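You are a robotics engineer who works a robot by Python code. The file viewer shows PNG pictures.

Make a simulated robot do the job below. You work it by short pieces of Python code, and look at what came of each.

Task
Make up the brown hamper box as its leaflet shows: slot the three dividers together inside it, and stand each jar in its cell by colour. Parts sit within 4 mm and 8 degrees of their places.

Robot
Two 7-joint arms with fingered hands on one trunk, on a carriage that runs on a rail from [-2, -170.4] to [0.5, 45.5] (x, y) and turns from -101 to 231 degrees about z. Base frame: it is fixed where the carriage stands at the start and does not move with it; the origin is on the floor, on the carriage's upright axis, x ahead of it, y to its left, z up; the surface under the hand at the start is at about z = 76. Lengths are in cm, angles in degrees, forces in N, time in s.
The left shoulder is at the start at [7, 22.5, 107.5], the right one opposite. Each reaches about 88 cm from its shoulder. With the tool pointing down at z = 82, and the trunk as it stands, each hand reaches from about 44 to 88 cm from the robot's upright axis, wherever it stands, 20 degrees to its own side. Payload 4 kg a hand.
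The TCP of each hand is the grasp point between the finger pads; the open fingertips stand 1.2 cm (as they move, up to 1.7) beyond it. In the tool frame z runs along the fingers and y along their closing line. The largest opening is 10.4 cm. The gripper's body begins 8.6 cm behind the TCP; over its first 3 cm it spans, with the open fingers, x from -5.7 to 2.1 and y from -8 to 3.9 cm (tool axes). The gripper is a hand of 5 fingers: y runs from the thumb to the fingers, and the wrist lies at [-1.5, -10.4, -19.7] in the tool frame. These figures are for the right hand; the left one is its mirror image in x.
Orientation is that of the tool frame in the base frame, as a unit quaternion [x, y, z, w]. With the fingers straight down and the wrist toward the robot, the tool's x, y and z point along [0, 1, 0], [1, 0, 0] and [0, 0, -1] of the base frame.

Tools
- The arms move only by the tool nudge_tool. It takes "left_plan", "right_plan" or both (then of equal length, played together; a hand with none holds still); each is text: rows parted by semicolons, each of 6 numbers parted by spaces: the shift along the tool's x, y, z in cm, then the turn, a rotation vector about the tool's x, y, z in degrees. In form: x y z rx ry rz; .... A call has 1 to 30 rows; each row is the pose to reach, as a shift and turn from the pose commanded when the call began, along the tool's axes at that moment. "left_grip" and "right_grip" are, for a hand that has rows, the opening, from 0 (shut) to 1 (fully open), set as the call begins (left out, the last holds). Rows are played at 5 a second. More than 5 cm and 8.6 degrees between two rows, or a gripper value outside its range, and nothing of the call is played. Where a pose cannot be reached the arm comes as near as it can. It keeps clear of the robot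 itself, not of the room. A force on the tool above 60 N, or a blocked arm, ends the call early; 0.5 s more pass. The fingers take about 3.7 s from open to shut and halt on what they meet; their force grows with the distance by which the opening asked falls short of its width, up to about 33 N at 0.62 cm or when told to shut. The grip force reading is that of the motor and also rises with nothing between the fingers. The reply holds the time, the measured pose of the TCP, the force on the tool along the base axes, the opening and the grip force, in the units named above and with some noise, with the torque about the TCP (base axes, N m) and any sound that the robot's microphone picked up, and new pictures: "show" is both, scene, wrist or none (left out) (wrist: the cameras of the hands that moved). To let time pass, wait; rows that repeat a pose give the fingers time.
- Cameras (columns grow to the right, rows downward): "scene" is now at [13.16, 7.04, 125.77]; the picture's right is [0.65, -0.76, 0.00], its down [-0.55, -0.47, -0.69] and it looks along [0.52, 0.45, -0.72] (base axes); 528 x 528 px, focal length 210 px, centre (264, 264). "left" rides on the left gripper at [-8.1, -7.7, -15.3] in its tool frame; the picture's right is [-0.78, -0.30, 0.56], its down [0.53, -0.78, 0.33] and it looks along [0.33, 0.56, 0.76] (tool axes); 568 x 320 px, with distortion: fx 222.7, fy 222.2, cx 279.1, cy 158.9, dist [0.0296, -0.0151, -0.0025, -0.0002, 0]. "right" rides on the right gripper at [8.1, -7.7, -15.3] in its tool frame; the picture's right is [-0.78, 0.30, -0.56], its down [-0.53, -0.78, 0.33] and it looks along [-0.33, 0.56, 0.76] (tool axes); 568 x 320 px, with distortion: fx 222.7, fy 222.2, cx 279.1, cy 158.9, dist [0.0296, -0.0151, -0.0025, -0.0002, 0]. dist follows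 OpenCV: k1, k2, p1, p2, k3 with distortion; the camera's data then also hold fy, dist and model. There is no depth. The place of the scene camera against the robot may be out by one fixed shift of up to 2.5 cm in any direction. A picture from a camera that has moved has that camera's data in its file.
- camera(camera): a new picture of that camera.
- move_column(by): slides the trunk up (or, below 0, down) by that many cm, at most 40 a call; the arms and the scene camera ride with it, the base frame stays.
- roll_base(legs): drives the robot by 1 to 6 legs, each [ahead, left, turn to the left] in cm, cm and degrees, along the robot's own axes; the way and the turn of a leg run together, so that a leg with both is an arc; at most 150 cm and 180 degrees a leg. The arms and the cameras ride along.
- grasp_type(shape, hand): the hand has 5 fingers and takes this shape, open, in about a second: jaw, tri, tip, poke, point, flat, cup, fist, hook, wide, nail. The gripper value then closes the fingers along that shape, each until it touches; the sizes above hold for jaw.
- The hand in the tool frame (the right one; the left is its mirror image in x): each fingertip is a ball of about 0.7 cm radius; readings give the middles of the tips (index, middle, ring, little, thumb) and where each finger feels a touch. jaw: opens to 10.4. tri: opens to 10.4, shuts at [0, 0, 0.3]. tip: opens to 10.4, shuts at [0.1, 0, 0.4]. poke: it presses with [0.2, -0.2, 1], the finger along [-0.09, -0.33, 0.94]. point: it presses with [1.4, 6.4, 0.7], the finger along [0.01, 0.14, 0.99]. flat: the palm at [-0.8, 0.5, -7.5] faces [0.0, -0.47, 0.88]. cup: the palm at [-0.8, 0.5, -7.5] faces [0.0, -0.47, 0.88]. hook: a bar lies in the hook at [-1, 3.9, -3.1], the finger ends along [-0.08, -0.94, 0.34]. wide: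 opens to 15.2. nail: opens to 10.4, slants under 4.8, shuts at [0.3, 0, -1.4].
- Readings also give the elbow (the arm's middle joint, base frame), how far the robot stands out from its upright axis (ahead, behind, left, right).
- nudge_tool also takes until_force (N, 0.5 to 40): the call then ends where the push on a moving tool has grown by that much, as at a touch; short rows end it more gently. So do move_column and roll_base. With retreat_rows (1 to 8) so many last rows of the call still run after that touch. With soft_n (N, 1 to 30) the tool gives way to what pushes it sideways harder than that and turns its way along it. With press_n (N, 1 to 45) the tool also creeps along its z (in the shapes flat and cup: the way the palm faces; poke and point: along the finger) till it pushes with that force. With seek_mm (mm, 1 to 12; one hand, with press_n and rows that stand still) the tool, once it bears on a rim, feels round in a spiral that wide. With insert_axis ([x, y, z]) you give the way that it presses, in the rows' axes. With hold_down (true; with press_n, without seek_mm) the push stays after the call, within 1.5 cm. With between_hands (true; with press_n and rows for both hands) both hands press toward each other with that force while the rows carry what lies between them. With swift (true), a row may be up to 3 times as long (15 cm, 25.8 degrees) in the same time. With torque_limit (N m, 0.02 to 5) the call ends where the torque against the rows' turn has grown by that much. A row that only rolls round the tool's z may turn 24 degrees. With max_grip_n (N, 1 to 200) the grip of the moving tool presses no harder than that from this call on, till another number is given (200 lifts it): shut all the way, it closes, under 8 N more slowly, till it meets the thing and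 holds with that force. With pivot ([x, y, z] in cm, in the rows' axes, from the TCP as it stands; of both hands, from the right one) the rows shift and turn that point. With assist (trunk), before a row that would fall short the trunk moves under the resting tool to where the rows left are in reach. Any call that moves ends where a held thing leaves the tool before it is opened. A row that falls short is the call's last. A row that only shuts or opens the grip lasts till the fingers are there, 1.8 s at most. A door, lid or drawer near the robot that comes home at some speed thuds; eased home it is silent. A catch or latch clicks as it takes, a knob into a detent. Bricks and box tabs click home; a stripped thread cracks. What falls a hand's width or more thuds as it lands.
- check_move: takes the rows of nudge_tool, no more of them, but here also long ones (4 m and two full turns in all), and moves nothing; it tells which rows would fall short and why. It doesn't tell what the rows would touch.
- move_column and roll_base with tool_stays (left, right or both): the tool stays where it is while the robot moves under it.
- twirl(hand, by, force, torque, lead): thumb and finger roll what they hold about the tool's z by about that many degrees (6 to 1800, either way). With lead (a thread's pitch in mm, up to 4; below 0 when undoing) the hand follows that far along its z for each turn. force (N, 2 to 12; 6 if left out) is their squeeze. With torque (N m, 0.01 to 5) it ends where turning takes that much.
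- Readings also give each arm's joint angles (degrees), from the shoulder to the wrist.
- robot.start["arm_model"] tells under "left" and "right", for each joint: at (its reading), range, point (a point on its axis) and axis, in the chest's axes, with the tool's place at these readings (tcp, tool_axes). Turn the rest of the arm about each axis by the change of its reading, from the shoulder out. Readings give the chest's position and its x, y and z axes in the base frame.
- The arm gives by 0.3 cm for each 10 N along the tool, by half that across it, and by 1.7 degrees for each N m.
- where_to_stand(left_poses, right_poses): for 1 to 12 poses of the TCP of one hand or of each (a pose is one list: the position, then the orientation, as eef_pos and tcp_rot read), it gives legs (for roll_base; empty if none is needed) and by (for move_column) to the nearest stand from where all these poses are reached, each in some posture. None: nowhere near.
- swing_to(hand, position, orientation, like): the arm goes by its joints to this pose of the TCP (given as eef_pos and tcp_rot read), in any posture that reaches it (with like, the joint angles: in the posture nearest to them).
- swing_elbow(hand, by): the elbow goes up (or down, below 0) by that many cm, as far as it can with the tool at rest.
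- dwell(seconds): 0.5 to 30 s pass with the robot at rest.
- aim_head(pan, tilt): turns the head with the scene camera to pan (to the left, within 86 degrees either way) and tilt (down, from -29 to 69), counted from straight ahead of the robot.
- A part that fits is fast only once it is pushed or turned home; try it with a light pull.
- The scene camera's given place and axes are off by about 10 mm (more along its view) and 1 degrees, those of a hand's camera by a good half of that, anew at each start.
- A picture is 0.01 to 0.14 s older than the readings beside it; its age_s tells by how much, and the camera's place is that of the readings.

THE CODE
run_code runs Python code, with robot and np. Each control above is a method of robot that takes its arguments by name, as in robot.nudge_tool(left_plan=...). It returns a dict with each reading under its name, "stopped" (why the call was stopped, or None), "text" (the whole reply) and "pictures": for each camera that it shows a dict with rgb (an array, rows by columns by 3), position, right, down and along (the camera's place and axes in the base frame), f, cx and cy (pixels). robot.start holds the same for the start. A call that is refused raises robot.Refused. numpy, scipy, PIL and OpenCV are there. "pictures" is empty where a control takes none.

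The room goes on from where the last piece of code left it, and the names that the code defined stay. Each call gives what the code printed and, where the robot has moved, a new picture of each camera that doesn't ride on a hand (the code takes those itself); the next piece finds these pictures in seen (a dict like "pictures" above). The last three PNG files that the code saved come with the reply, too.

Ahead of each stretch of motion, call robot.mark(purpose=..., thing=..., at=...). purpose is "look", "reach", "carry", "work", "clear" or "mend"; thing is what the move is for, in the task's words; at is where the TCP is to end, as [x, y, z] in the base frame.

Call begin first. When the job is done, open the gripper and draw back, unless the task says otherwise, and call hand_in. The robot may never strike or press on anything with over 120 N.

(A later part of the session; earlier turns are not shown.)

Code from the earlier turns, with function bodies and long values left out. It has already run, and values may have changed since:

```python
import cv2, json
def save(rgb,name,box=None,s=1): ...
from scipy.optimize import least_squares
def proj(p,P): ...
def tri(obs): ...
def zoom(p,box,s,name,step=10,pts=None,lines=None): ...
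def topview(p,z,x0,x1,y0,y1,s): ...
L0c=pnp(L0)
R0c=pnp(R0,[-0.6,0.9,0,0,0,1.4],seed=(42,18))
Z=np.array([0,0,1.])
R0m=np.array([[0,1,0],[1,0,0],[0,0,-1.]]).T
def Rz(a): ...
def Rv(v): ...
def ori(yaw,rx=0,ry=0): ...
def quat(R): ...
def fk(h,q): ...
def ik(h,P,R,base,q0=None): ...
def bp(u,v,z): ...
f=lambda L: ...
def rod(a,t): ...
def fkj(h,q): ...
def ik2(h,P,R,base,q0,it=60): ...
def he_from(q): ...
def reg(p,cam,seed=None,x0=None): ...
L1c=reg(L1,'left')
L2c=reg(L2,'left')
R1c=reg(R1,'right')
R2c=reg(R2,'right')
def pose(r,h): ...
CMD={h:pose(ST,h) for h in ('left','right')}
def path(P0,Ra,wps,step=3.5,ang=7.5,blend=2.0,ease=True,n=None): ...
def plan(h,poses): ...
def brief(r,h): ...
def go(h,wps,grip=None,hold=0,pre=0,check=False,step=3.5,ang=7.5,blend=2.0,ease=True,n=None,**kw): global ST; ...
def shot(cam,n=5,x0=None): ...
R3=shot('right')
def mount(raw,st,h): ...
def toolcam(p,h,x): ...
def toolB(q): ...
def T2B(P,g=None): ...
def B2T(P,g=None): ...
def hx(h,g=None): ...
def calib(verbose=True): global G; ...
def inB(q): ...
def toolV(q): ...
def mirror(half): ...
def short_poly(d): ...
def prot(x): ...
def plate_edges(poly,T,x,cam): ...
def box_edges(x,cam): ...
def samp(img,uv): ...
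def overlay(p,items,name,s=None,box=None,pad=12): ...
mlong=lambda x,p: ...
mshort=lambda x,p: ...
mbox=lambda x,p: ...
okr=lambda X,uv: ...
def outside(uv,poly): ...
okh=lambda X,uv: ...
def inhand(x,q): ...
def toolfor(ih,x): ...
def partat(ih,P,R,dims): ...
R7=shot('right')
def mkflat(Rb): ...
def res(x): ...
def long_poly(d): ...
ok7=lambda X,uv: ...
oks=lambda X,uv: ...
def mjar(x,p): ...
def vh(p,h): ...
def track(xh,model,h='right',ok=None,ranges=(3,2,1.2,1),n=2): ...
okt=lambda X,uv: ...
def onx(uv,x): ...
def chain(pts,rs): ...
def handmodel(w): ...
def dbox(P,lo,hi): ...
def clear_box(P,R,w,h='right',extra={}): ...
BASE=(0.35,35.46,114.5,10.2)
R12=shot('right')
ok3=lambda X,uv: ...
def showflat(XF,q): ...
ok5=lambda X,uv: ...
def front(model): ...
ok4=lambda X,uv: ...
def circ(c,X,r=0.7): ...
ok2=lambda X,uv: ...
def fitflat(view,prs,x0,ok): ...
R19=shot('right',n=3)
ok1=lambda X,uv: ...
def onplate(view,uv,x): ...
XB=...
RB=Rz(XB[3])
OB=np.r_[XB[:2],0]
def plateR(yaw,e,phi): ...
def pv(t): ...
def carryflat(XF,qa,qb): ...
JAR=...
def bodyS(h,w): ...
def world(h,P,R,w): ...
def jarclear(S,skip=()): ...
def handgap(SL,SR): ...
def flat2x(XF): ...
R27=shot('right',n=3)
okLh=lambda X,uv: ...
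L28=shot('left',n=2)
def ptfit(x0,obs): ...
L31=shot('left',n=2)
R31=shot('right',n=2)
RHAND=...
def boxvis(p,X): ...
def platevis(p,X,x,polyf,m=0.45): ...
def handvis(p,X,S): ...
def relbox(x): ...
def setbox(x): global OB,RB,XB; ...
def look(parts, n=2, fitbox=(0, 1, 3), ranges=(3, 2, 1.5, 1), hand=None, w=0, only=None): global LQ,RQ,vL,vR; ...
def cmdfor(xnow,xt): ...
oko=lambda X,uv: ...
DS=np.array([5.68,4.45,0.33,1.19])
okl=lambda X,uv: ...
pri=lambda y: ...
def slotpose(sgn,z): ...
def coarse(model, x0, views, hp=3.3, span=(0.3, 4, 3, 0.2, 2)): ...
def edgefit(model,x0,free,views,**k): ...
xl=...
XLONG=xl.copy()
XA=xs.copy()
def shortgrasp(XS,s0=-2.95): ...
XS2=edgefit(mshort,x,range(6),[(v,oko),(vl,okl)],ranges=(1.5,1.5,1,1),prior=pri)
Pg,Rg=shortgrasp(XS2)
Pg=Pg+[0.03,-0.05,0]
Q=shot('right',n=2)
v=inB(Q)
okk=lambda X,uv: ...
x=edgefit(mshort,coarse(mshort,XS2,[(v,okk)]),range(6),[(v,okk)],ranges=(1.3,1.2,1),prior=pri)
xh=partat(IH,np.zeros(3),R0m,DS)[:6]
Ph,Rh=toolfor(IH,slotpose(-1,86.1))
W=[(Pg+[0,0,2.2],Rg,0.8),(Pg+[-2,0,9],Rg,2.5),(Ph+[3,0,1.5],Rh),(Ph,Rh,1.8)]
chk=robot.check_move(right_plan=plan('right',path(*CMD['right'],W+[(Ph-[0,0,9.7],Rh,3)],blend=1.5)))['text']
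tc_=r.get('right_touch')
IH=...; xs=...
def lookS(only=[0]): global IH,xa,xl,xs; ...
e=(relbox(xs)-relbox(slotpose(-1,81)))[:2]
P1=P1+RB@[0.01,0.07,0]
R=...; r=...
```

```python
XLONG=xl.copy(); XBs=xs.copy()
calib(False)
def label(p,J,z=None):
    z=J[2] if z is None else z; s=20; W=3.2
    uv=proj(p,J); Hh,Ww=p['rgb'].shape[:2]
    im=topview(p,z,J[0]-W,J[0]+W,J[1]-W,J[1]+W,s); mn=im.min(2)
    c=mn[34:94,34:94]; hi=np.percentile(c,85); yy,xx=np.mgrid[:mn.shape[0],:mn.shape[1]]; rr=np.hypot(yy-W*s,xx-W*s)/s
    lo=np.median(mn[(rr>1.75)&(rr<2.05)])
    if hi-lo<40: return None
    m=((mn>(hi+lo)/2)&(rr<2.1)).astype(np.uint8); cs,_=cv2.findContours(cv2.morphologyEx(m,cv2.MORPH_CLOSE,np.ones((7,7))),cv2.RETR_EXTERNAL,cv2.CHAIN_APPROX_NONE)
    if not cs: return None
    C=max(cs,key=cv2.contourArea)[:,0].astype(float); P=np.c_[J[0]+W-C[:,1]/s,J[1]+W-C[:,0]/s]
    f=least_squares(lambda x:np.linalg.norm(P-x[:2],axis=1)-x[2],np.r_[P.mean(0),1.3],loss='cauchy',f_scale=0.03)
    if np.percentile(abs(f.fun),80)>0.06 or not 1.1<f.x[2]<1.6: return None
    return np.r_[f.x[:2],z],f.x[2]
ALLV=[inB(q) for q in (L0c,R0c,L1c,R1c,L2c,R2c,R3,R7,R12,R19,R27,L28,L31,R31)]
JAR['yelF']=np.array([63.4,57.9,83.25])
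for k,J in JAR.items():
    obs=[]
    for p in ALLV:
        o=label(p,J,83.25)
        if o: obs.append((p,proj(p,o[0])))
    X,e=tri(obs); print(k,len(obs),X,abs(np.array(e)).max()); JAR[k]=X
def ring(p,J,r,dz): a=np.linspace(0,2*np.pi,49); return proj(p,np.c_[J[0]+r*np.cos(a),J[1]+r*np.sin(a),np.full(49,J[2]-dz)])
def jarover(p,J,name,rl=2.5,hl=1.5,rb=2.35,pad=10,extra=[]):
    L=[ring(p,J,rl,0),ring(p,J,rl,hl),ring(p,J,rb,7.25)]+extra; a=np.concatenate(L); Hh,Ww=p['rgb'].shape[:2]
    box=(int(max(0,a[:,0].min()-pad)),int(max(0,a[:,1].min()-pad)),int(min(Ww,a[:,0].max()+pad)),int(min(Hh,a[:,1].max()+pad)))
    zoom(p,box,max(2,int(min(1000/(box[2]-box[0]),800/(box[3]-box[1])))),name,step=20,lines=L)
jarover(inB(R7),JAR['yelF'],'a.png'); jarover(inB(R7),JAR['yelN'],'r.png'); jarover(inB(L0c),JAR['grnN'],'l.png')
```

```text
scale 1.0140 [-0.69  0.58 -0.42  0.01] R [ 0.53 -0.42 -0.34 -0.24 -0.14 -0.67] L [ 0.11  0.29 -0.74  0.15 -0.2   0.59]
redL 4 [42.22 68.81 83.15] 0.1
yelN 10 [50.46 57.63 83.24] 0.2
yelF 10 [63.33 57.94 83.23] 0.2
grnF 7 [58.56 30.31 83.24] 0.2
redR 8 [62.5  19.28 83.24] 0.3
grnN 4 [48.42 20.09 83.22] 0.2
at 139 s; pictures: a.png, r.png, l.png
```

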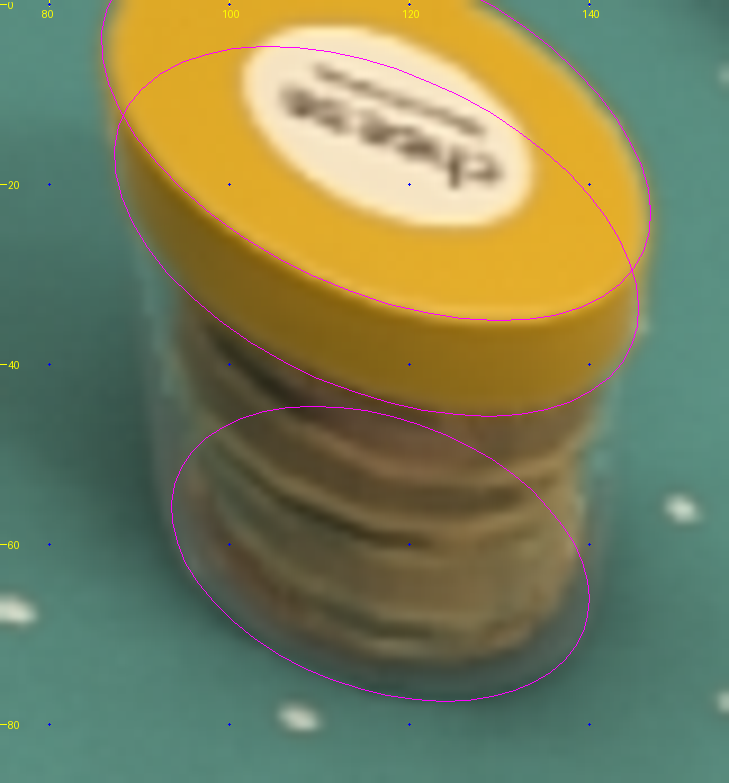

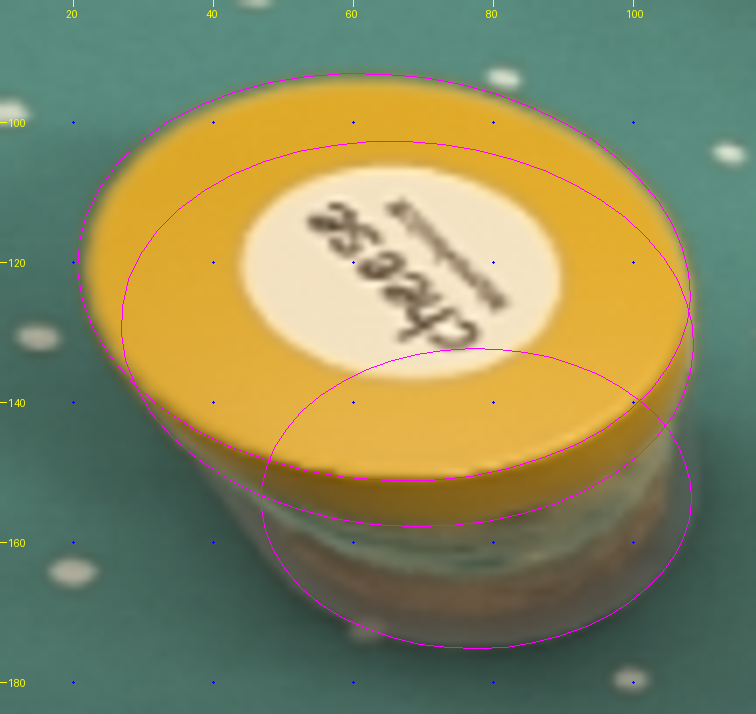

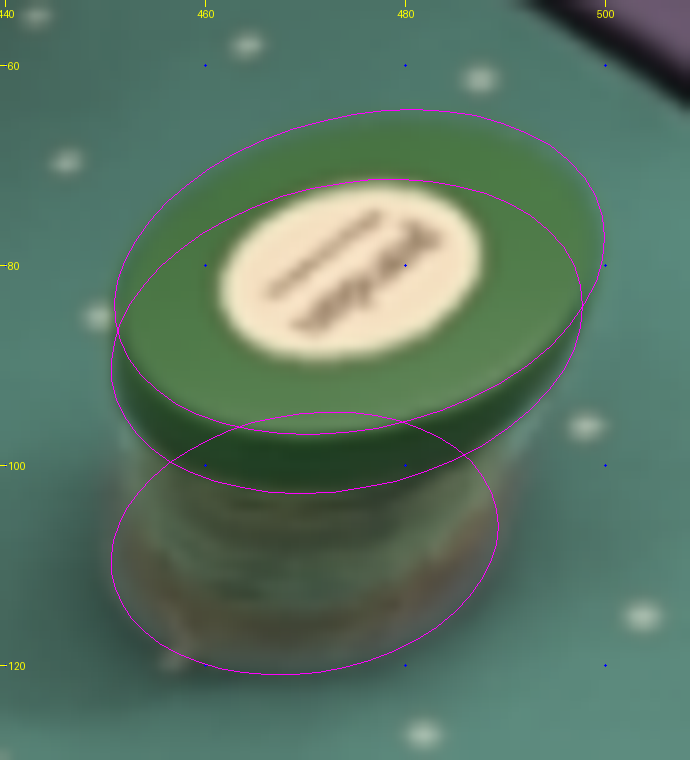

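```python
def handmodel(w):
    I=lambda v:np.interp(w,[0,3.1,5.3,10.4],v); t=w/2+0.75
    return dict(index=chain([(0.85,t,0.4),(0.95,I([1.6,3.43,4.35,5.64]),-0.8),(1.05,I([2.6,4.22,4.75,4.7]),-3.2),(1.2,3,-7.5)],[.7,.75,.8,1.1]),
      middle=chain([(-0.85,t,0.4),(-0.8,I([1.9,3.6,4.55,6.65]),-0.7),(-0.7,I([3.2,4.6,5.2,6.2]),-3.2),(-0.7,3,-8)],[.7,.75,.8,1.1]),
      thumb=chain([(0,-t,0.3),(0,-I([1.4,3.2,4.0,5.2]),-1.35),(0,-I([3,4,4.3,4.3]),-4)],[.7,.85,.8])+chain([(0,-I([3,4.1,4.4,4.4]),-5.1),(0,-3,-9.5)],[1.3,1.7]),
      ring=chain([(-2.5,-0.6,-5.6),(-2.5,0.3,-4),(-2.6,2.35,-3.9),(-2.6,3,-8)],[.7,.75,.8,1.1])+chain([(-3.7,-0.8,-6.1),(-4.1,2,-4.6),(-4.6,2.5,-8.5)],[.7,.8,1.1]))
ZF=76.37; JH=7.22; GD=0.5   # TCP this far under the lid's top
def cell(i,j): return OB+RB@[2.92*i+0.02,5.76*j-0.03,ZF+JH]
def cellclear(h,i,j,yaw,w,placed):
    S=world(h,cell(i,j)-[0,0,GD],ori(XB[3]+yaw),w); Q=(S[:,:3]-OB)@RB
    d=[(dbox(Q,(-0.17,-2.02,70),(0.17,2.02,85.25))-S[:,3]).min()]
    for a,b in placed:
        J=cell(a,b); d.append((np.hypot(np.maximum(0,np.linalg.norm(S[:,:2]-J[:2],axis=1)-2.48),np.maximum(0,S[:,2]-J[2]))-S[:,3]).min())
    return round(float(min(d)),2)
seq=[('right',-1,0),('left',-1,-1),('left',-1,1),('right',1,0),('left',1,1),('right',1,-1)]
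placed=[]
for h,i,j in seq:
    ys=range(-30,121,10) if h=='right' else range(-120,31,10); o=[]
    q=[90,35,-115,115,-130,40,-110] if h=='right' else [50,45,-65,115,55,-60,20]
    for y in ys:
        s=ik2(h,cell(i,j),ori(XB[3]+y),BASE,q); o.append((y,cellclear(h,i,j,y,5.5,placed),int(s[2]) if s[1]<0.1 else -1))
    print(h,i,j,o); placed.append((i,j))
for h,ks,ys in (('right',('grnF','grnN','redR'),(0,20,40,60,70)),('left',('redL','yelN','yelF'),(-70,-50,-30,-15,0))):
    q=[90,35,-115,115,-130,40,-110] if h=='right' else [50,45,-65,115,55,-60,20]
    for k in ks: print(k,[(y,int(ik2(h,JAR[k],ori(y),BASE,q)[2])) for y in ys])
```

```text
right -1 0 [(-30, -0.31, 21), (-20, -0.69, 22), (-10, -0.47, 23), (0, -0.27, 24), (10, -0.47, 20), (20, -0.7, 18), (30, -0.31, 16), (40, -0.54, 15), (50, -0.62, 14), (60, -0.09, 14), (70, 0.5, 15), (80, 0.94, 17), (90, 0.97, 20), (100, 1.06, 17), (110, 1.15, -1), (120, 0.73, -1)]
left -1 -1 [(-120, -0.13, 35), (-110, -0.69, 38), (-100, -0.75, 41), (-90, -0.75, 42), (-80, -0.75, 38), (-70, -0.69, 34), (-60, -0.13, 30), (-50, 0.5, 27), (-40, 1.16, 24), (-30, 1.81, 22), (-20, 1.72, 20), (-10, 1.58, 19), (0, 1.33, 20), (10, 1.3, 20), (20, 0.95, 22), (30, 0.18, 20)]
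left -1 1 [(-120, -0.74, 31), (-110, -0.74, 36), (-100, -0.74, 40), (-90, -0.74, 45), (-80, -0.74, 41), (-70, -0.74, 37), (-60, -0.76, 33), (-50, -0.43, 29), (-40, -0.77, 26), (-30, -0.09, 23), (-20, 0.72, 20), (-10, 1.51, 18), (0, 2.19, 17), (10, 2.82, 17), (20, 2.44, 17), (30, 1.81, 19)]
right 1 0 [(-30, -0.7, 21), (-20, -0.62, 22), (-10, -0.75, 24), (0, -0.75, 26), (10, -0.75, 25), (20, -0.62, 23), (30, -0.7, 21), (40, -0.43, 20), (50, 0.17, 20), (60, 0.76, 21), (70, 1.34, 23), (80, 1.91, 25), (90, 1.71, 18), (100, 1.12, -1), (110, 0.52, -1), (120, -0.08, -1)]
left 1 1 [(-120, -0.74, 27), (-110, -0.74, 32), (-100, -0.74, 37), (-90, -0.74, 42), (-80, -0.74, 47), (-70, -0.74, 50), (-60, -0.74, 46), (-50, -0.43, 42), (-40, 0.3, 38), (-30, -0.06, 35), (-20, -0.62, 32), (-10, -0.75, 30), (0, -0.75, 29), (10, -0.75, 28), (20, -0.62, 29), (30, -0.06, 28)]
right 1 -1 [(-30, -0.06, 21), (-20, -0.62, 22), (-10, -0.75, 21), (0, -0.75, 18), (10, -0.75, 15), (20, -0.62, 13), (30, -0.06, 12), (40, 0.3, 12), (50, -0.43, 12), (60, -0.74, 14), (70, -0.74, 15), (80, -0.74, 18), (90, -0.74, 13), (100, -0.74, -1), (110, -0.74, -1), (120, -0.74, -1)]
grnF [(0, 25), (20, 27), (40, 32), (60, 0), (70, 0)]
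grnN [(0, 9), (20, 11), (40, 15), (60, 0), (70, 0)]
redR [(0, 26), (20, 36), (40, 7), (60, 0), (70, 0)]
redL [(-70, 39), (-50, 31), (-30, 24), (-15, 19), (0, 16)]
yelN [(-70, 48), (-50, 40), (-30, 33), (-15, 30), (0, 28)]
yelF [(-70, 47), (-50, 53), (-30, 55), (-15, 55), (0, 51)]
at 139 s; pictures: none, as the robot has not moved
```

```python
def jarpose(k,yaw): return np.r_[JAR[k][:2],83.23-GD],ori(yaw)
Pg,Rg=jarpose('grnN',42); P0,Ra=CMD['right']
W=[(P0+[0.1,0,3],Ra,1.3),(P0+[1,-1.5,8],Ra,2.5),(Pg+[0,1.5,6],Rg),(Pg+[0,0,3.2],Rg,1.8)]
go('right',W+[(Pg,Rg)],check=True,step=3,blend=1.2)
robot.mark(purpose="clear",thing="second short divider",at=W[1][0].tolist())
r=go('right',[(P0,Ra)],grip=0.2,hold=1)
robot.mark(purpose="reach",thing="green jar",at=Pg.tolist())
r=go('right',W,grip=0.65,step=3,blend=1.2)
Q=shot('right',n=2); v=inB(Q); Lq=shot('left',n=2); vl=inB(Lq); print(toolV(Q)[0]-CMD['right'][0],label(v,JAR['grnN']),JAR['grnN'])
jarover(v,JAR['grnN'],'r.png',2.48,1.5,2.45,pad=50); overlay(vl,[(mshort,XBs),(mlong,XLONG),(mshort,XA),(mbox,XB)],'l.png',pad=15)
```

```text
13 every row is in reach
right fingertips at the last pose, as now bent (base frame): [[48.1, 21.0, 82.4], [49.3, 19.7, 82.3], [49.7, 17.9, 89.2], [50.4, 17.0, 89.8], [47.9, 19.6, 82.5]]
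t 140.5 stop None right [46.09 36.62 80.04] err [-0.01 -0.07  0.11] [-0.24 -0.35  0.13] F [0.4, 0.5, -0.6] w 2.27 0.1 q [89.7, 46.4, -121.4, 117.7, -132.1, 19.9, -146.0]
   tips [[0.8, 1.69, 0.44], [-0.94, 1.76, 0.45], [-2.53, -0.71, -5.59], [-3.61, -0.88, -6.22], [0.0, -1.8, 0.27]] {'left_mean force': [-0.02, 0.14, 0.04], 'right_mean force': [0.13, 0.02, 0.57], "right joints allow a turn about the tool's z of": [360.0, -10.0]}
t 143.3 stop None right [48.51 20.15 85.94] err [0.09 0.06 0.01] [ 0.12 -0.3   0.46] F [0.0, 0.0, -0.7] w 6.45 0.0 q [104.1, 73.2, -124.6, 129.5, -124.2, 39.1, -141.2]
   tips [[0.85, 4.04, 0.39], [-0.97, 4.12, 0.42], [-2.53, -0.69, -5.52], [-3.61, -0.88, -6.22], [0.04, -4.2, 0.35]] {"right joints allow a turn about the tool's z of": [330.0, -10.0]}
pnp [-0.88  0.71  0.11  0.06 -0.21  1.34] n 78 78 rms 0.206
   pred [-0.82  0.58 -0.03 -0.01 -0.2   1.31]
pnp [-0.42  0.6  -0.01 -0.28 -0.34  0.17] n 104 105 rms 0.161
   pred [-0.42  0.6  -0.01 -0.27 -0.34  0.17]
[ 0.19 -0.    0.07] (array([48.45, 20.1 , 83.22]), np.float64(1.2883511980317286)) [48.42 20.09 83.22]
at 143 s; pictures: scene, r.png, l.png
```

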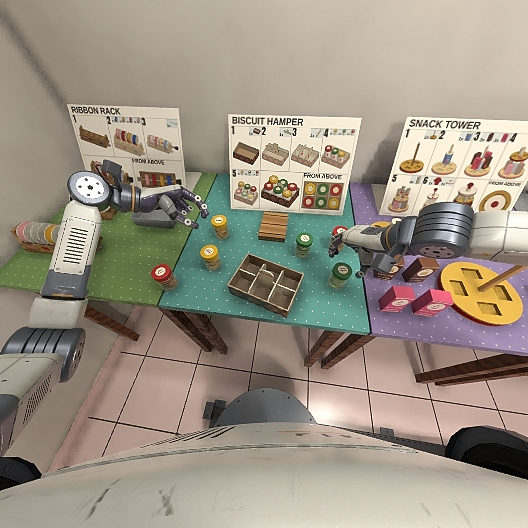

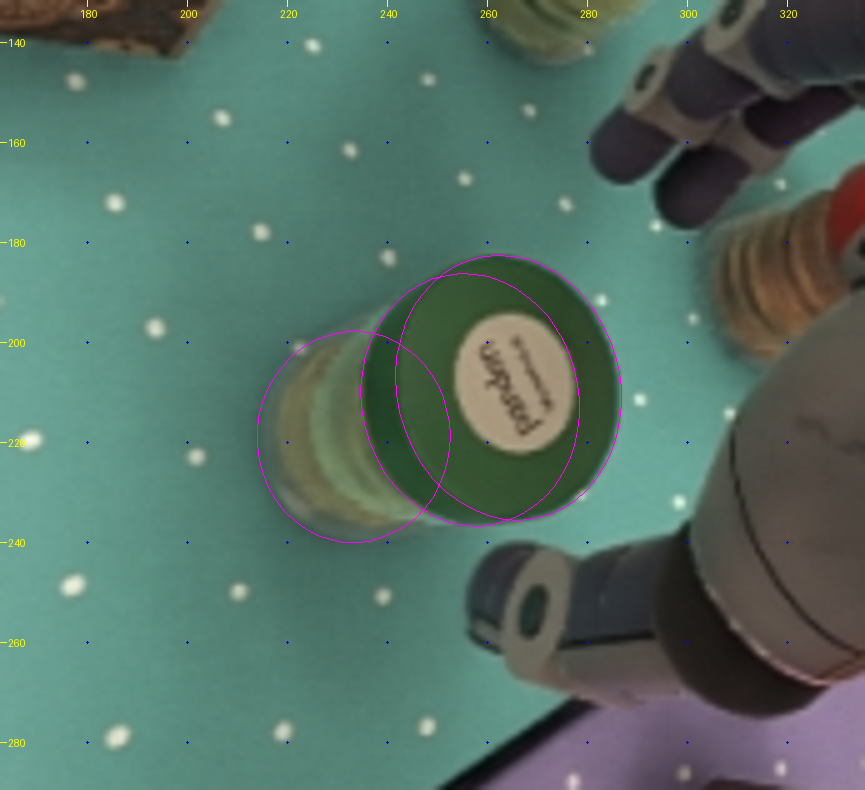

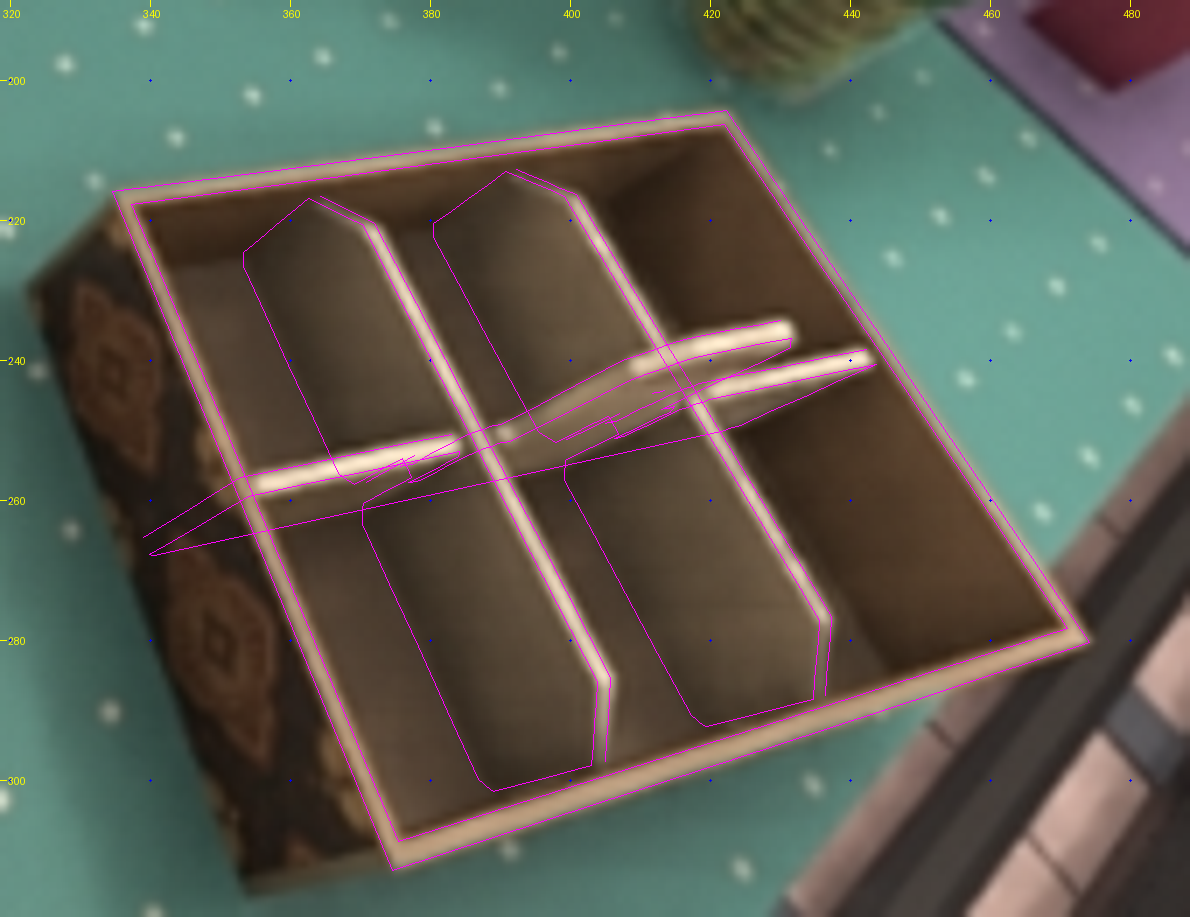

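```python
def jR(x): return Rv([x[3],x[4],0])
def mj(x,p):
    R=jR(x); a=np.linspace(0,2*np.pi,36,endpoint=False); rad=np.c_[np.cos(a),np.sin(a),0*a]; tan=np.c_[-np.sin(a),np.cos(a),0*a]
    c=R.T@(p['position']-x[:3]); E=[];vis=[]
    for rr,dz,al in ((1.29,0,1),(2.46,0.02,1),(2.46,1.5,0),(x[5],x[6],0)):
        C=rr*rad-[0,0,dz]; Cw=C@R.T+x[:3]; T=tan@R.T
        k=3.3/np.maximum(2,np.linalg.norm(proj(p,Cw+0.1*T)-proj(p,Cw),axis=1)*10)[:,None]
        E.append(np.stack([Cw-k*T,Cw+k*T],1)); vis.append(np.ones(36,bool) if al else ((c-C)*rad).sum(1)>0)
    return np.concatenate(E),np.concatenate(vis)
def jbottom(x): return x[:3]-JH*jR(x)[:,2]
xj=edgefit(mj,np.r_[JAR['grnN'],0,0,2.45,JH],[0,1,2,5],[(v,lambda X,uv:uv[:,1]<238)],ranges=(2,1.5,1),thr=3)
xj2=edgefit(mj,xj,[0,1,2,3,4],[(v,lambda X,uv:uv[:,1]<238)],ranges=(2,1.5,1),thr=3)
Pg=Pg+[-0.12,0,-0.03]
r=go('right',[(Pg,Rg,1.1)])
r=go('right',[(Pg,Rg)],grip=0,hold=3)
def hmask(p,q,h,w):
    S=world(h,*toolV(q),w)[:85]; return lambda X,uv:handvis(p,X,S)
Q=shot('right',n=2); v=inB(Q)
xj=edgefit(mj,xj,range(5),[(v,hmask(v,Q,'right',4.5))],ranges=(3,2,1.5,1),thr=3)
overlay(v,[(mj,xj)],'a.png',pad=30)
def jin(x,q): P,R=toolV(q); return R.T@(x[:3]-P),R.T@jR(x)[:,2]
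def jat(ih,P,R,x): a=R@ih[1]; return np.r_[P+R@ih[0],np.degrees(-a[1]),np.degrees(a[0]),x[5:]]
JI=jin(xj,Q); print(JI[0],np.degrees(JI[1]))
tc_=r.get('right_touch')
if r['right_gripper_force']>20 and all(tc_[i] is not None for i in (0,1,4)):
    robot.mark(purpose="carry",thing="green jar",at=(cell(-1,0)-[0,0,GD]).tolist())
    r=go('right',[(Pg+[0,0,1.5],Rg,0.8)])
    Q=shot('right',n=2); v=inB(Q); Lq=shot('left',n=2); vl=inB(Lq)
    xj=edgefit(mj,jat(JI,*toolV(Q),xj),range(5),[(v,hmask(v,Q,'right',4.5)),(vl,hmask(vl,Q,'right',4.5))],ranges=(3,2,1.5,1),thr=3)
    JI=jin(xj,Q); print(JI[0],np.degrees(JI[1]))
    overlay(v,[(mj,xj)],'r.png',pad=30); overlay(vl,[(mj,xj)],'l.png',pad=30)
```

```text
fit [48.43 20.09 83.24  0.    0.    2.35  7.22] sd [0.02 0.   0.03 0.01] [(202, 0.2)]
fit [48.43 20.1  83.24 -0.07  0.06  2.35  7.22] sd [0.02 0.   0.03 0.18 0.12] [(202, 0.19)]
t 144.6 stop None right [48.39 20.   82.65] err [ 0.09 -0.09 -0.05] [ 0.06 -0.15  0.46] F [0.0, -0.1, -0.8] w 6.45 0.1 q [98.4, 71.8, -124.8, 127.6, -131.8, 36.1, -136.7]
   tips [[0.85, 4.04, 0.39], [-0.97, 4.12, 0.42], [-2.53, -0.69, -5.52], [-3.61, -0.88, -6.22], [0.04, -4.2, 0.35]] {"right joints allow a turn about the tool's z of": [330.0, -10.0]}
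t 146.6 stop None right [48.42 20.01 82.68] err [ 0.12 -0.08 -0.02] [ 0.06 -0.15  0.46] F [0.1, -0.7, 0.1] w 3.75 23.2 q [98.4, 71.8, -124.8, 127.6, -131.7, 36.2, -136.8]
   tips [[0.9, 2.94, 0.42], [-0.84, 2.84, 0.41], [-2.5, -0.7, -6.43], [-3.59, -0.75, -6.91], [0.03, -2.89, 0.33]] {'left_mean force': [0.16, -0.07, -0.07], 'right_mean force': [-0.03, 0.15, 0.2], 'right_touch': [[0.89, 2.44, 0.39], [-0.78, 2.38, 0.4], None, None, [0.1, -2.35, 0.34]], "right joints allow a turn about the tool's z of": [330.0, -10.0]}
pnp [-0.7   0.61 -0.02  0.02 -0.28  1.34] n 63 63 rms 0.204
   pred [-0.88  0.71  0.11  0.06 -0.21  1.34]
fit [48.96 20.36 82.34 -0.69  0.63  2.35  7.22] sd [ 2.66  1.6   5.12 14.09 14.43] [(14, 0.04)]
[-0.09  0.54  0.47] [ -0.12   1.04 -57.29]
t 147.5 stop None right [48.41 20.16 84.12] err [ 0.11  0.07 -0.08] [ 0.12 -0.3   0.46] F [0.7, 0.8, -0.1] w 3.72 33.3 q [100.5, 72.5, -124.2, 128.6, -128.4, 37.7, -138.8]
   tips [[0.89, 2.79, 0.38], [-0.84, 2.84, 0.41], [-2.48, -0.36, -6.63], [-3.72, -0.65, -7.1], [0.03, -2.89, 0.33]] {'right_touch': [[0.76, 2.5, 0.42], [-0.75, 2.36, 0.38], None, None, [-0.06, -2.45, 0.34]], "right joints allow a turn about the tool's z of": [330.0, -10.0]}
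pnp [-0.86  0.51  0.04 -0.08 -0.23  1.29] n 71 71 rms 0.202
   pred [-0.7   0.61 -0.02  0.02 -0.28  1.34]
pnp [-0.43  0.61 -0.01 -0.28 -0.35  0.17] n 105 106 rms 0.167
   pred [-0.42  0.6  -0.01 -0.28 -0.34  0.17]
fit [48.62 21.08 84.17 -5.32 -2.25  2.35  7.22] sd [0.02 0.09 0.05 0.46 0.34] [(14, 0.13), (98, 0.14)]
[0.61 0.71 0.07] [  5.22   2.07 -57.02]
at 148 s; pictures: scene, a.png, r.png, l.png
```

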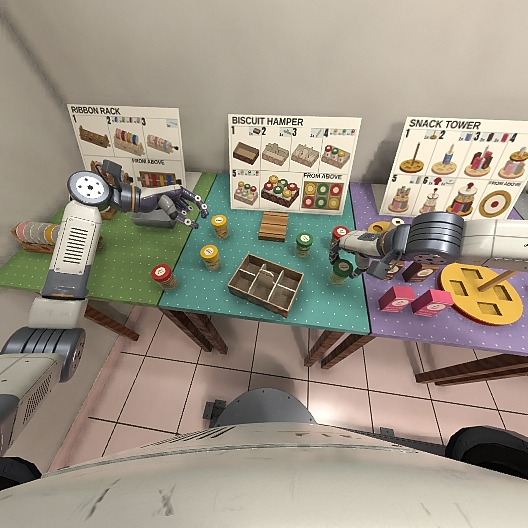

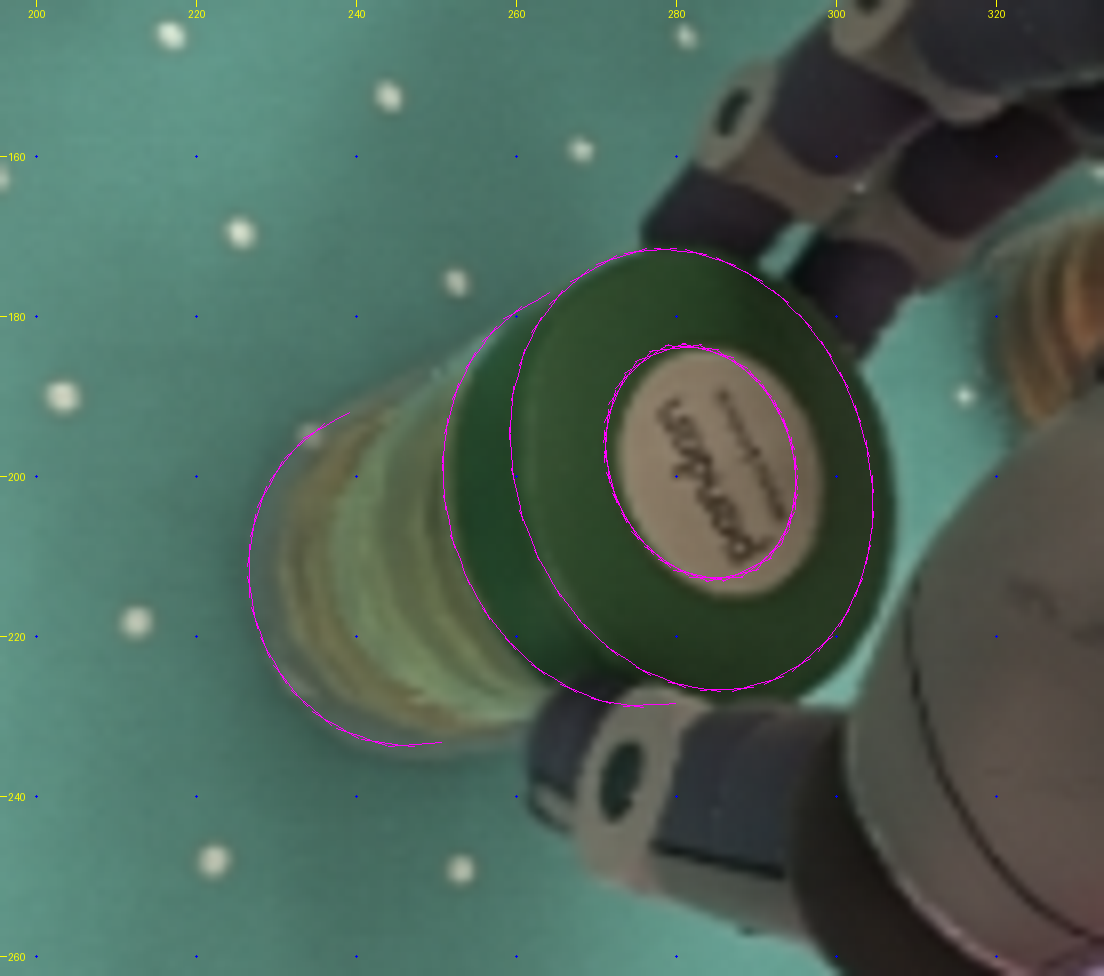

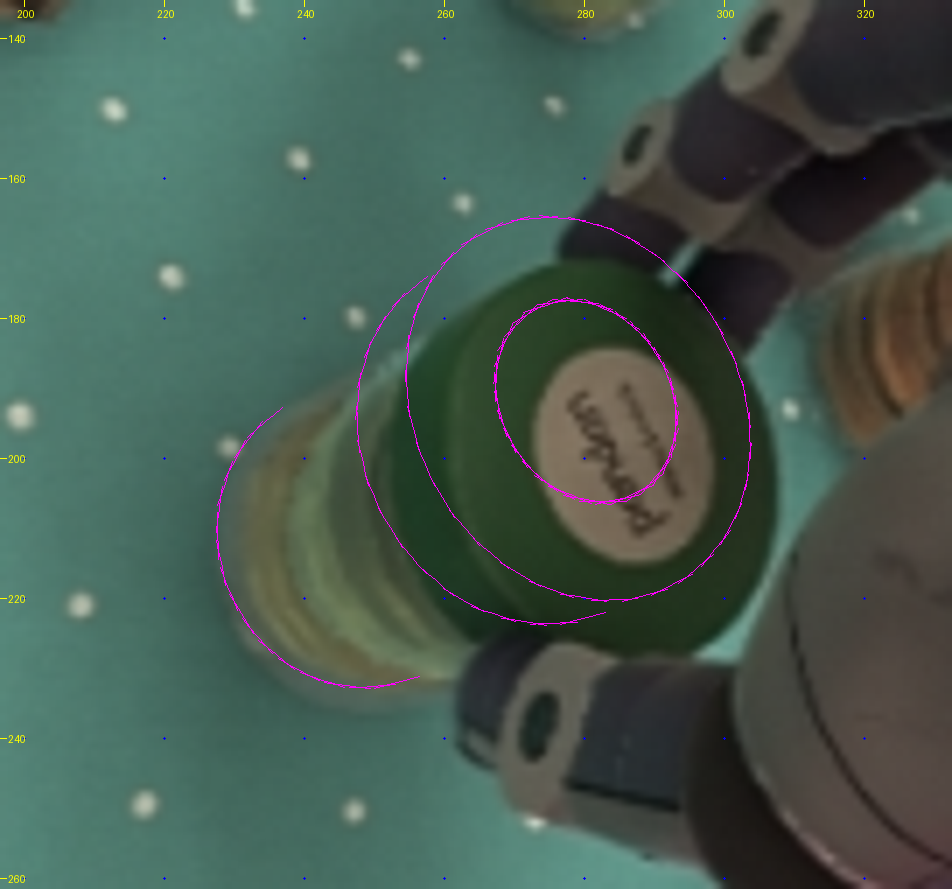

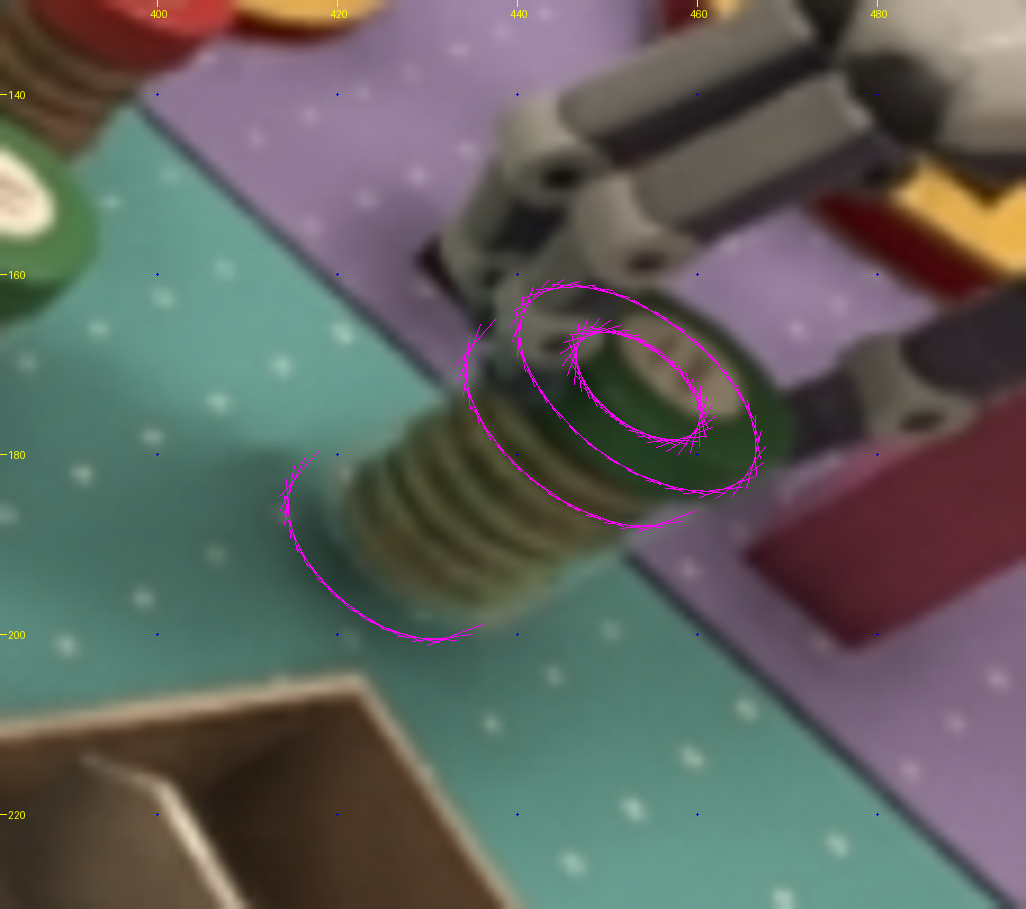

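```python
JM=[(259,240),(262,226),(270,221),(298,226),(306,214),(311,200),(304,190),(296,177),(286,172),(274,171),(274,150),(345,100),(568,100),(568,320),(270,320)]
JMASK={'right':JM,'left':[(567.5-u,v+2) for u,v in JM]}
XJ0=np.r_[0,0,0,0,0,2.35,JH]
def fitjar(q,ih,name='r.png',extra=True):
    v=inB(q); h=q['cam']; x0=jat(ih,*toolV(q),XJ0)
    x=edgefit(mj,x0,range(5),[(v,lambda X,uv:outside(uv,JMASK[h])&(X[:,2]>min(81,jbottom(x0)[2]-1) if np.linalg.norm(x0[:2]-XB[:2])>12 else X[:,2]>81))],ranges=(3,2,1.5,1),thr=3,prior=lambda y:[15*(y[2]-x0[2])],verbose=False)
    ih=jin(x,q); print('in hand',ih[0],np.degrees(ih[1][:2]),'top',RB.T@(x[:3]-OB),'bottom',RB.T@(jbottom(x)-OB),'toolV-cmd',toolV(q)[0]-CMD[h][0])
    overlay(v,[(mj,x)]+([(mshort,XBs),(mlong,XLONG),(mshort,XA),(mbox,XB)] if extra else []),name,pad=15)
    return x,ih
JI0=(np.array([0,0,-0.55]),np.array([0,0,-1.]))
xj,JI=fitjar(Q,JI0,'a.png',False)
def jtool(ih,top,yaw):
    R=ori(yaw); a=R@ih[1]; R=Rv(np.degrees(np.cross(a,Z)))@R; return top-R@ih[0],R
C=cell(-1,0); Ph,Rh=jtool(JI,C+[0,0,5.4]+RB@[-0.4,0,0],XB[3]+83); P0,Ra=CMD['right']
W=[(P0+[-1,1,6],Ra,2.5),(Ph+RB@[-1.5,-5,2.5],Rh,3),(Ph+RB@[-0.8,0,1.8],Rh,2),(Ph,Rh,1)]
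go('right',W+[(Ph-[0,0,5.4],Rh)],check=True,blend=1.2)
for P,R in path(P0,Ra,W,blend=1.2): print(RB.T@(P-OB)-[0,0,6.7])
```

```text
in hand [ 0.19  0.04 -0.53] [1.1  0.08] top [ 10.14 -17.71  84.77] bottom [ 10.29 -17.79  77.56] toolV-cmd [0.21 0.06 0.04]
16 every row is in reach
right fingertips at the last pose, as now bent (base frame): [[41.6, 44.1, 82.6], [43.3, 43.4, 82.5], [43.5, 39.7, 89.5], [44.5, 39.0, 90.0], [40.1, 38.6, 82.7]]
[  9.87 -17.84  78.63]
[  9.39 -17.6   80.9 ]
[  8.73 -17.17  82.93]
[  7.07 -15.71  83.6 ]
[  5.   -13.83  83.71]
[  2.93 -11.95  83.83]
[  0.86 -10.08  83.95]
[-1.21 -8.2  84.06]
[-3.27 -6.32 84.18]
[-4.43 -4.46 84.15]
[-4.29 -2.63 83.91]
[-4.03 -0.87 83.63]
[-3.7  -0.09 83.03]
[-3.32 -0.09 82.18]
[-3.13 -0.09 81.75]
at 148 s; pictures: scene, a.png
```

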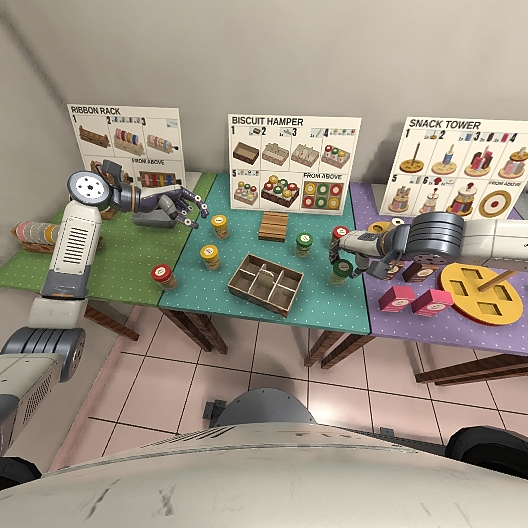

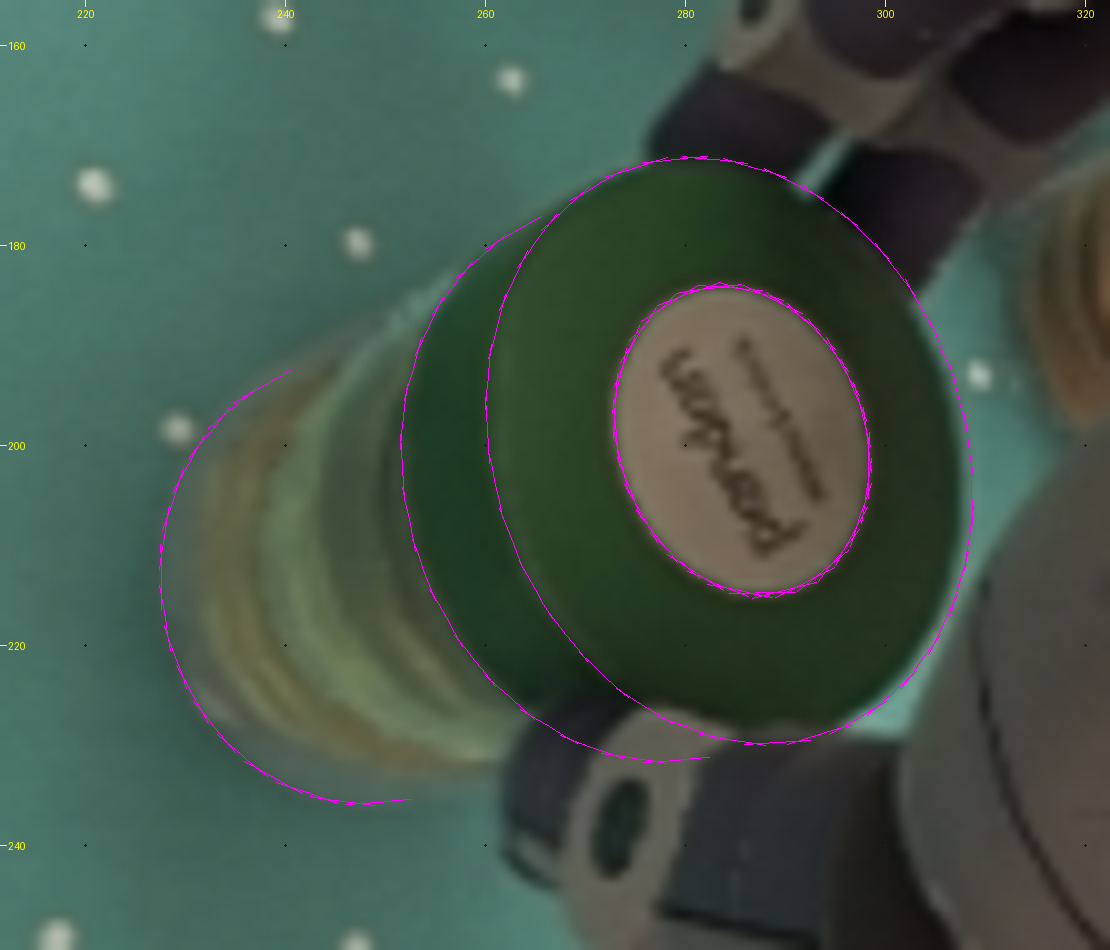

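```python
print(CMD['right'][0], [ (np.round(w[0],2)) for w in W])
print(cell(-1,0), JI, XB)
```

```text
[48.3  20.09 84.2 ] [array([47.3 , 21.09, 90.2 ]), array([38.34, 36.93, 90.95]), array([40.57, 41.46, 90.25]), array([41.33, 41.2 , 88.45])]
[41.56 41.19 83.59] (array([ 0.19,  0.04, -0.53]), array([ 0.02,  0.  , -1.  ])) [ 44.33  40.31  81.01 -18.24   5.7    8.49   0.33   4.6 ]
at 148 s; pictures: none, as the robot has not moved
```

```python
r=go('right',W,blend=1.2)
Q=shot('right',n=2); xj,JI=fitjar(Q,JI)
print('target', RB.T@(cell(-1,0)-OB))
save(Q['rgb'],'full.png') if 'rgb' in Q else None
```

```text
t 151.0 stop None right [41.54 41.32 88.22] err [ 0.21  0.12 -0.23] [-0.28 -0.32  0.17] F [0.2, -0.5, -0.1] w 3.57 33.1 q [98.0, 37.0, -112.3, 128.0, -125.3, 44.6, -127.7]
   tips [[0.89, 2.79, 0.38], [-0.83, 2.68, 0.39], [-2.48, -0.36, -6.63], [-3.72, -0.65, -7.1], [0.02, -2.89, 0.32]] {'right_touch': [[0.75, 2.35, 0.39], [-0.61, 2.34, 0.31], None, None, [0.12, -2.42, 0.3]], "right joints allow a turn about the tool's z of": [330.0, -20.0]}
pnp [-0.9  -0.   -0.07  0.25 -0.29  1.32] n 52 52 rms 0.192
   pred [-0.99  0.14  0.05  0.03 -0.25  1.29]
in hand [ 0.28  0.   -0.56] [ 0.41 -0.12] top [-3.25  0.06 88.89] bottom [-3.27  0.09 81.67] toolV-cmd [ 0.18  0.06 -0.13]
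target [-2.9  -0.03 83.59]
at 151 s; pictures: scene, r.png, full.png
```

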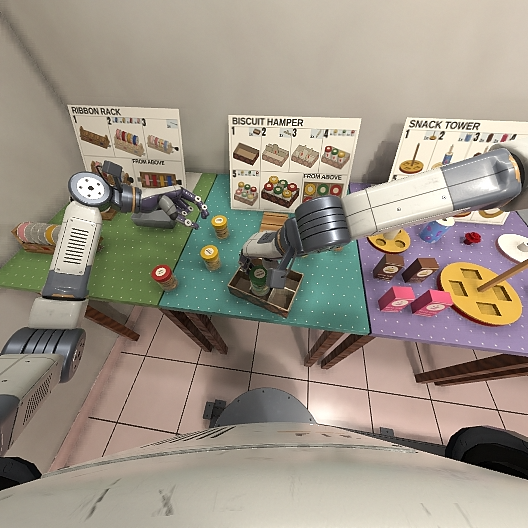

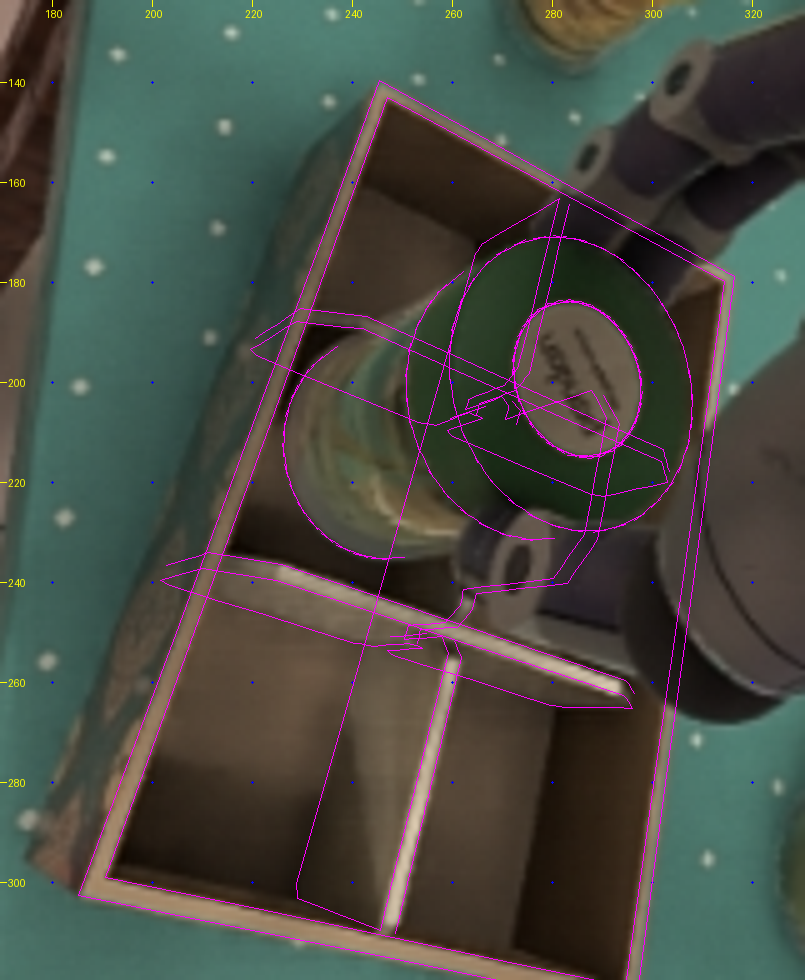

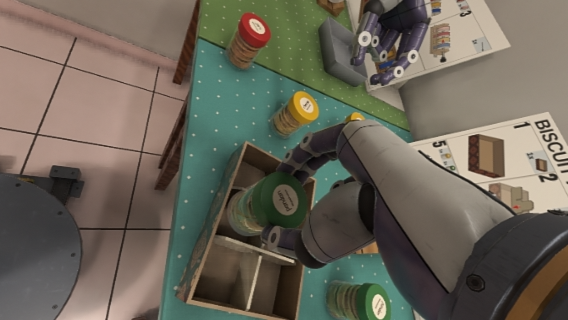

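```python
def jcorr(h,x,ij):
    c=cell(*ij); mid=(x[:3]+jbottom(x))/2; d=c-mid; d[2]=0
    return d, c[2]-x[2]
d,dz=jcorr('right',xj,(-1,0)); print(d,dz)
P,R=CMD['right']
r=go('right',[(P+d+[0,0,-0.2],R,0.3),(P+d+[0,0,dz+0.9],R,0.8)],blend=0.2,until_force=4)
Q=shot('right',n=2); xj,JI=fitjar(Q,JI)
```

```text
[ 0.31 -0.21  0.  ] -5.300719322074698
t 153.5 stop None right [41.54 40.93 84.07] err [-0.09 -0.06  0.02] [-0.19 -0.46  0.28] F [0.0, -0.1, -1.2] w 3.57 33.1 q [91.5, 37.0, -113.9, 125.6, -133.2, 43.2, -126.7]
   tips [[0.89, 2.79, 0.38], [-0.83, 2.68, 0.39], [-2.48, -0.36, -6.63], [-3.72, -0.65, -7.1], [0.02, -2.89, 0.32]] {'right_touch': [[0.77, 2.41, 0.35], [-0.66, 2.4, 0.44], None, None, [0.08, -2.39, 0.24]], "right joints allow a turn about the tool's z of": [330.0, -20.0]}
pnp [-0.9   0.24  0.05  0.23 -0.26  1.3 ] n 50 50 rms 0.184
   pred [-0.9  -0.   -0.07  0.25 -0.29  1.32]
in hand [ 0.27 -0.   -0.56] [-0.18 -0.29] top [-2.88 -0.2  84.58] bottom [-2.96 -0.14 77.37] toolV-cmd [ 0.14 -0.08 -0.03]
at 154 s; pictures: scene, r.png
```

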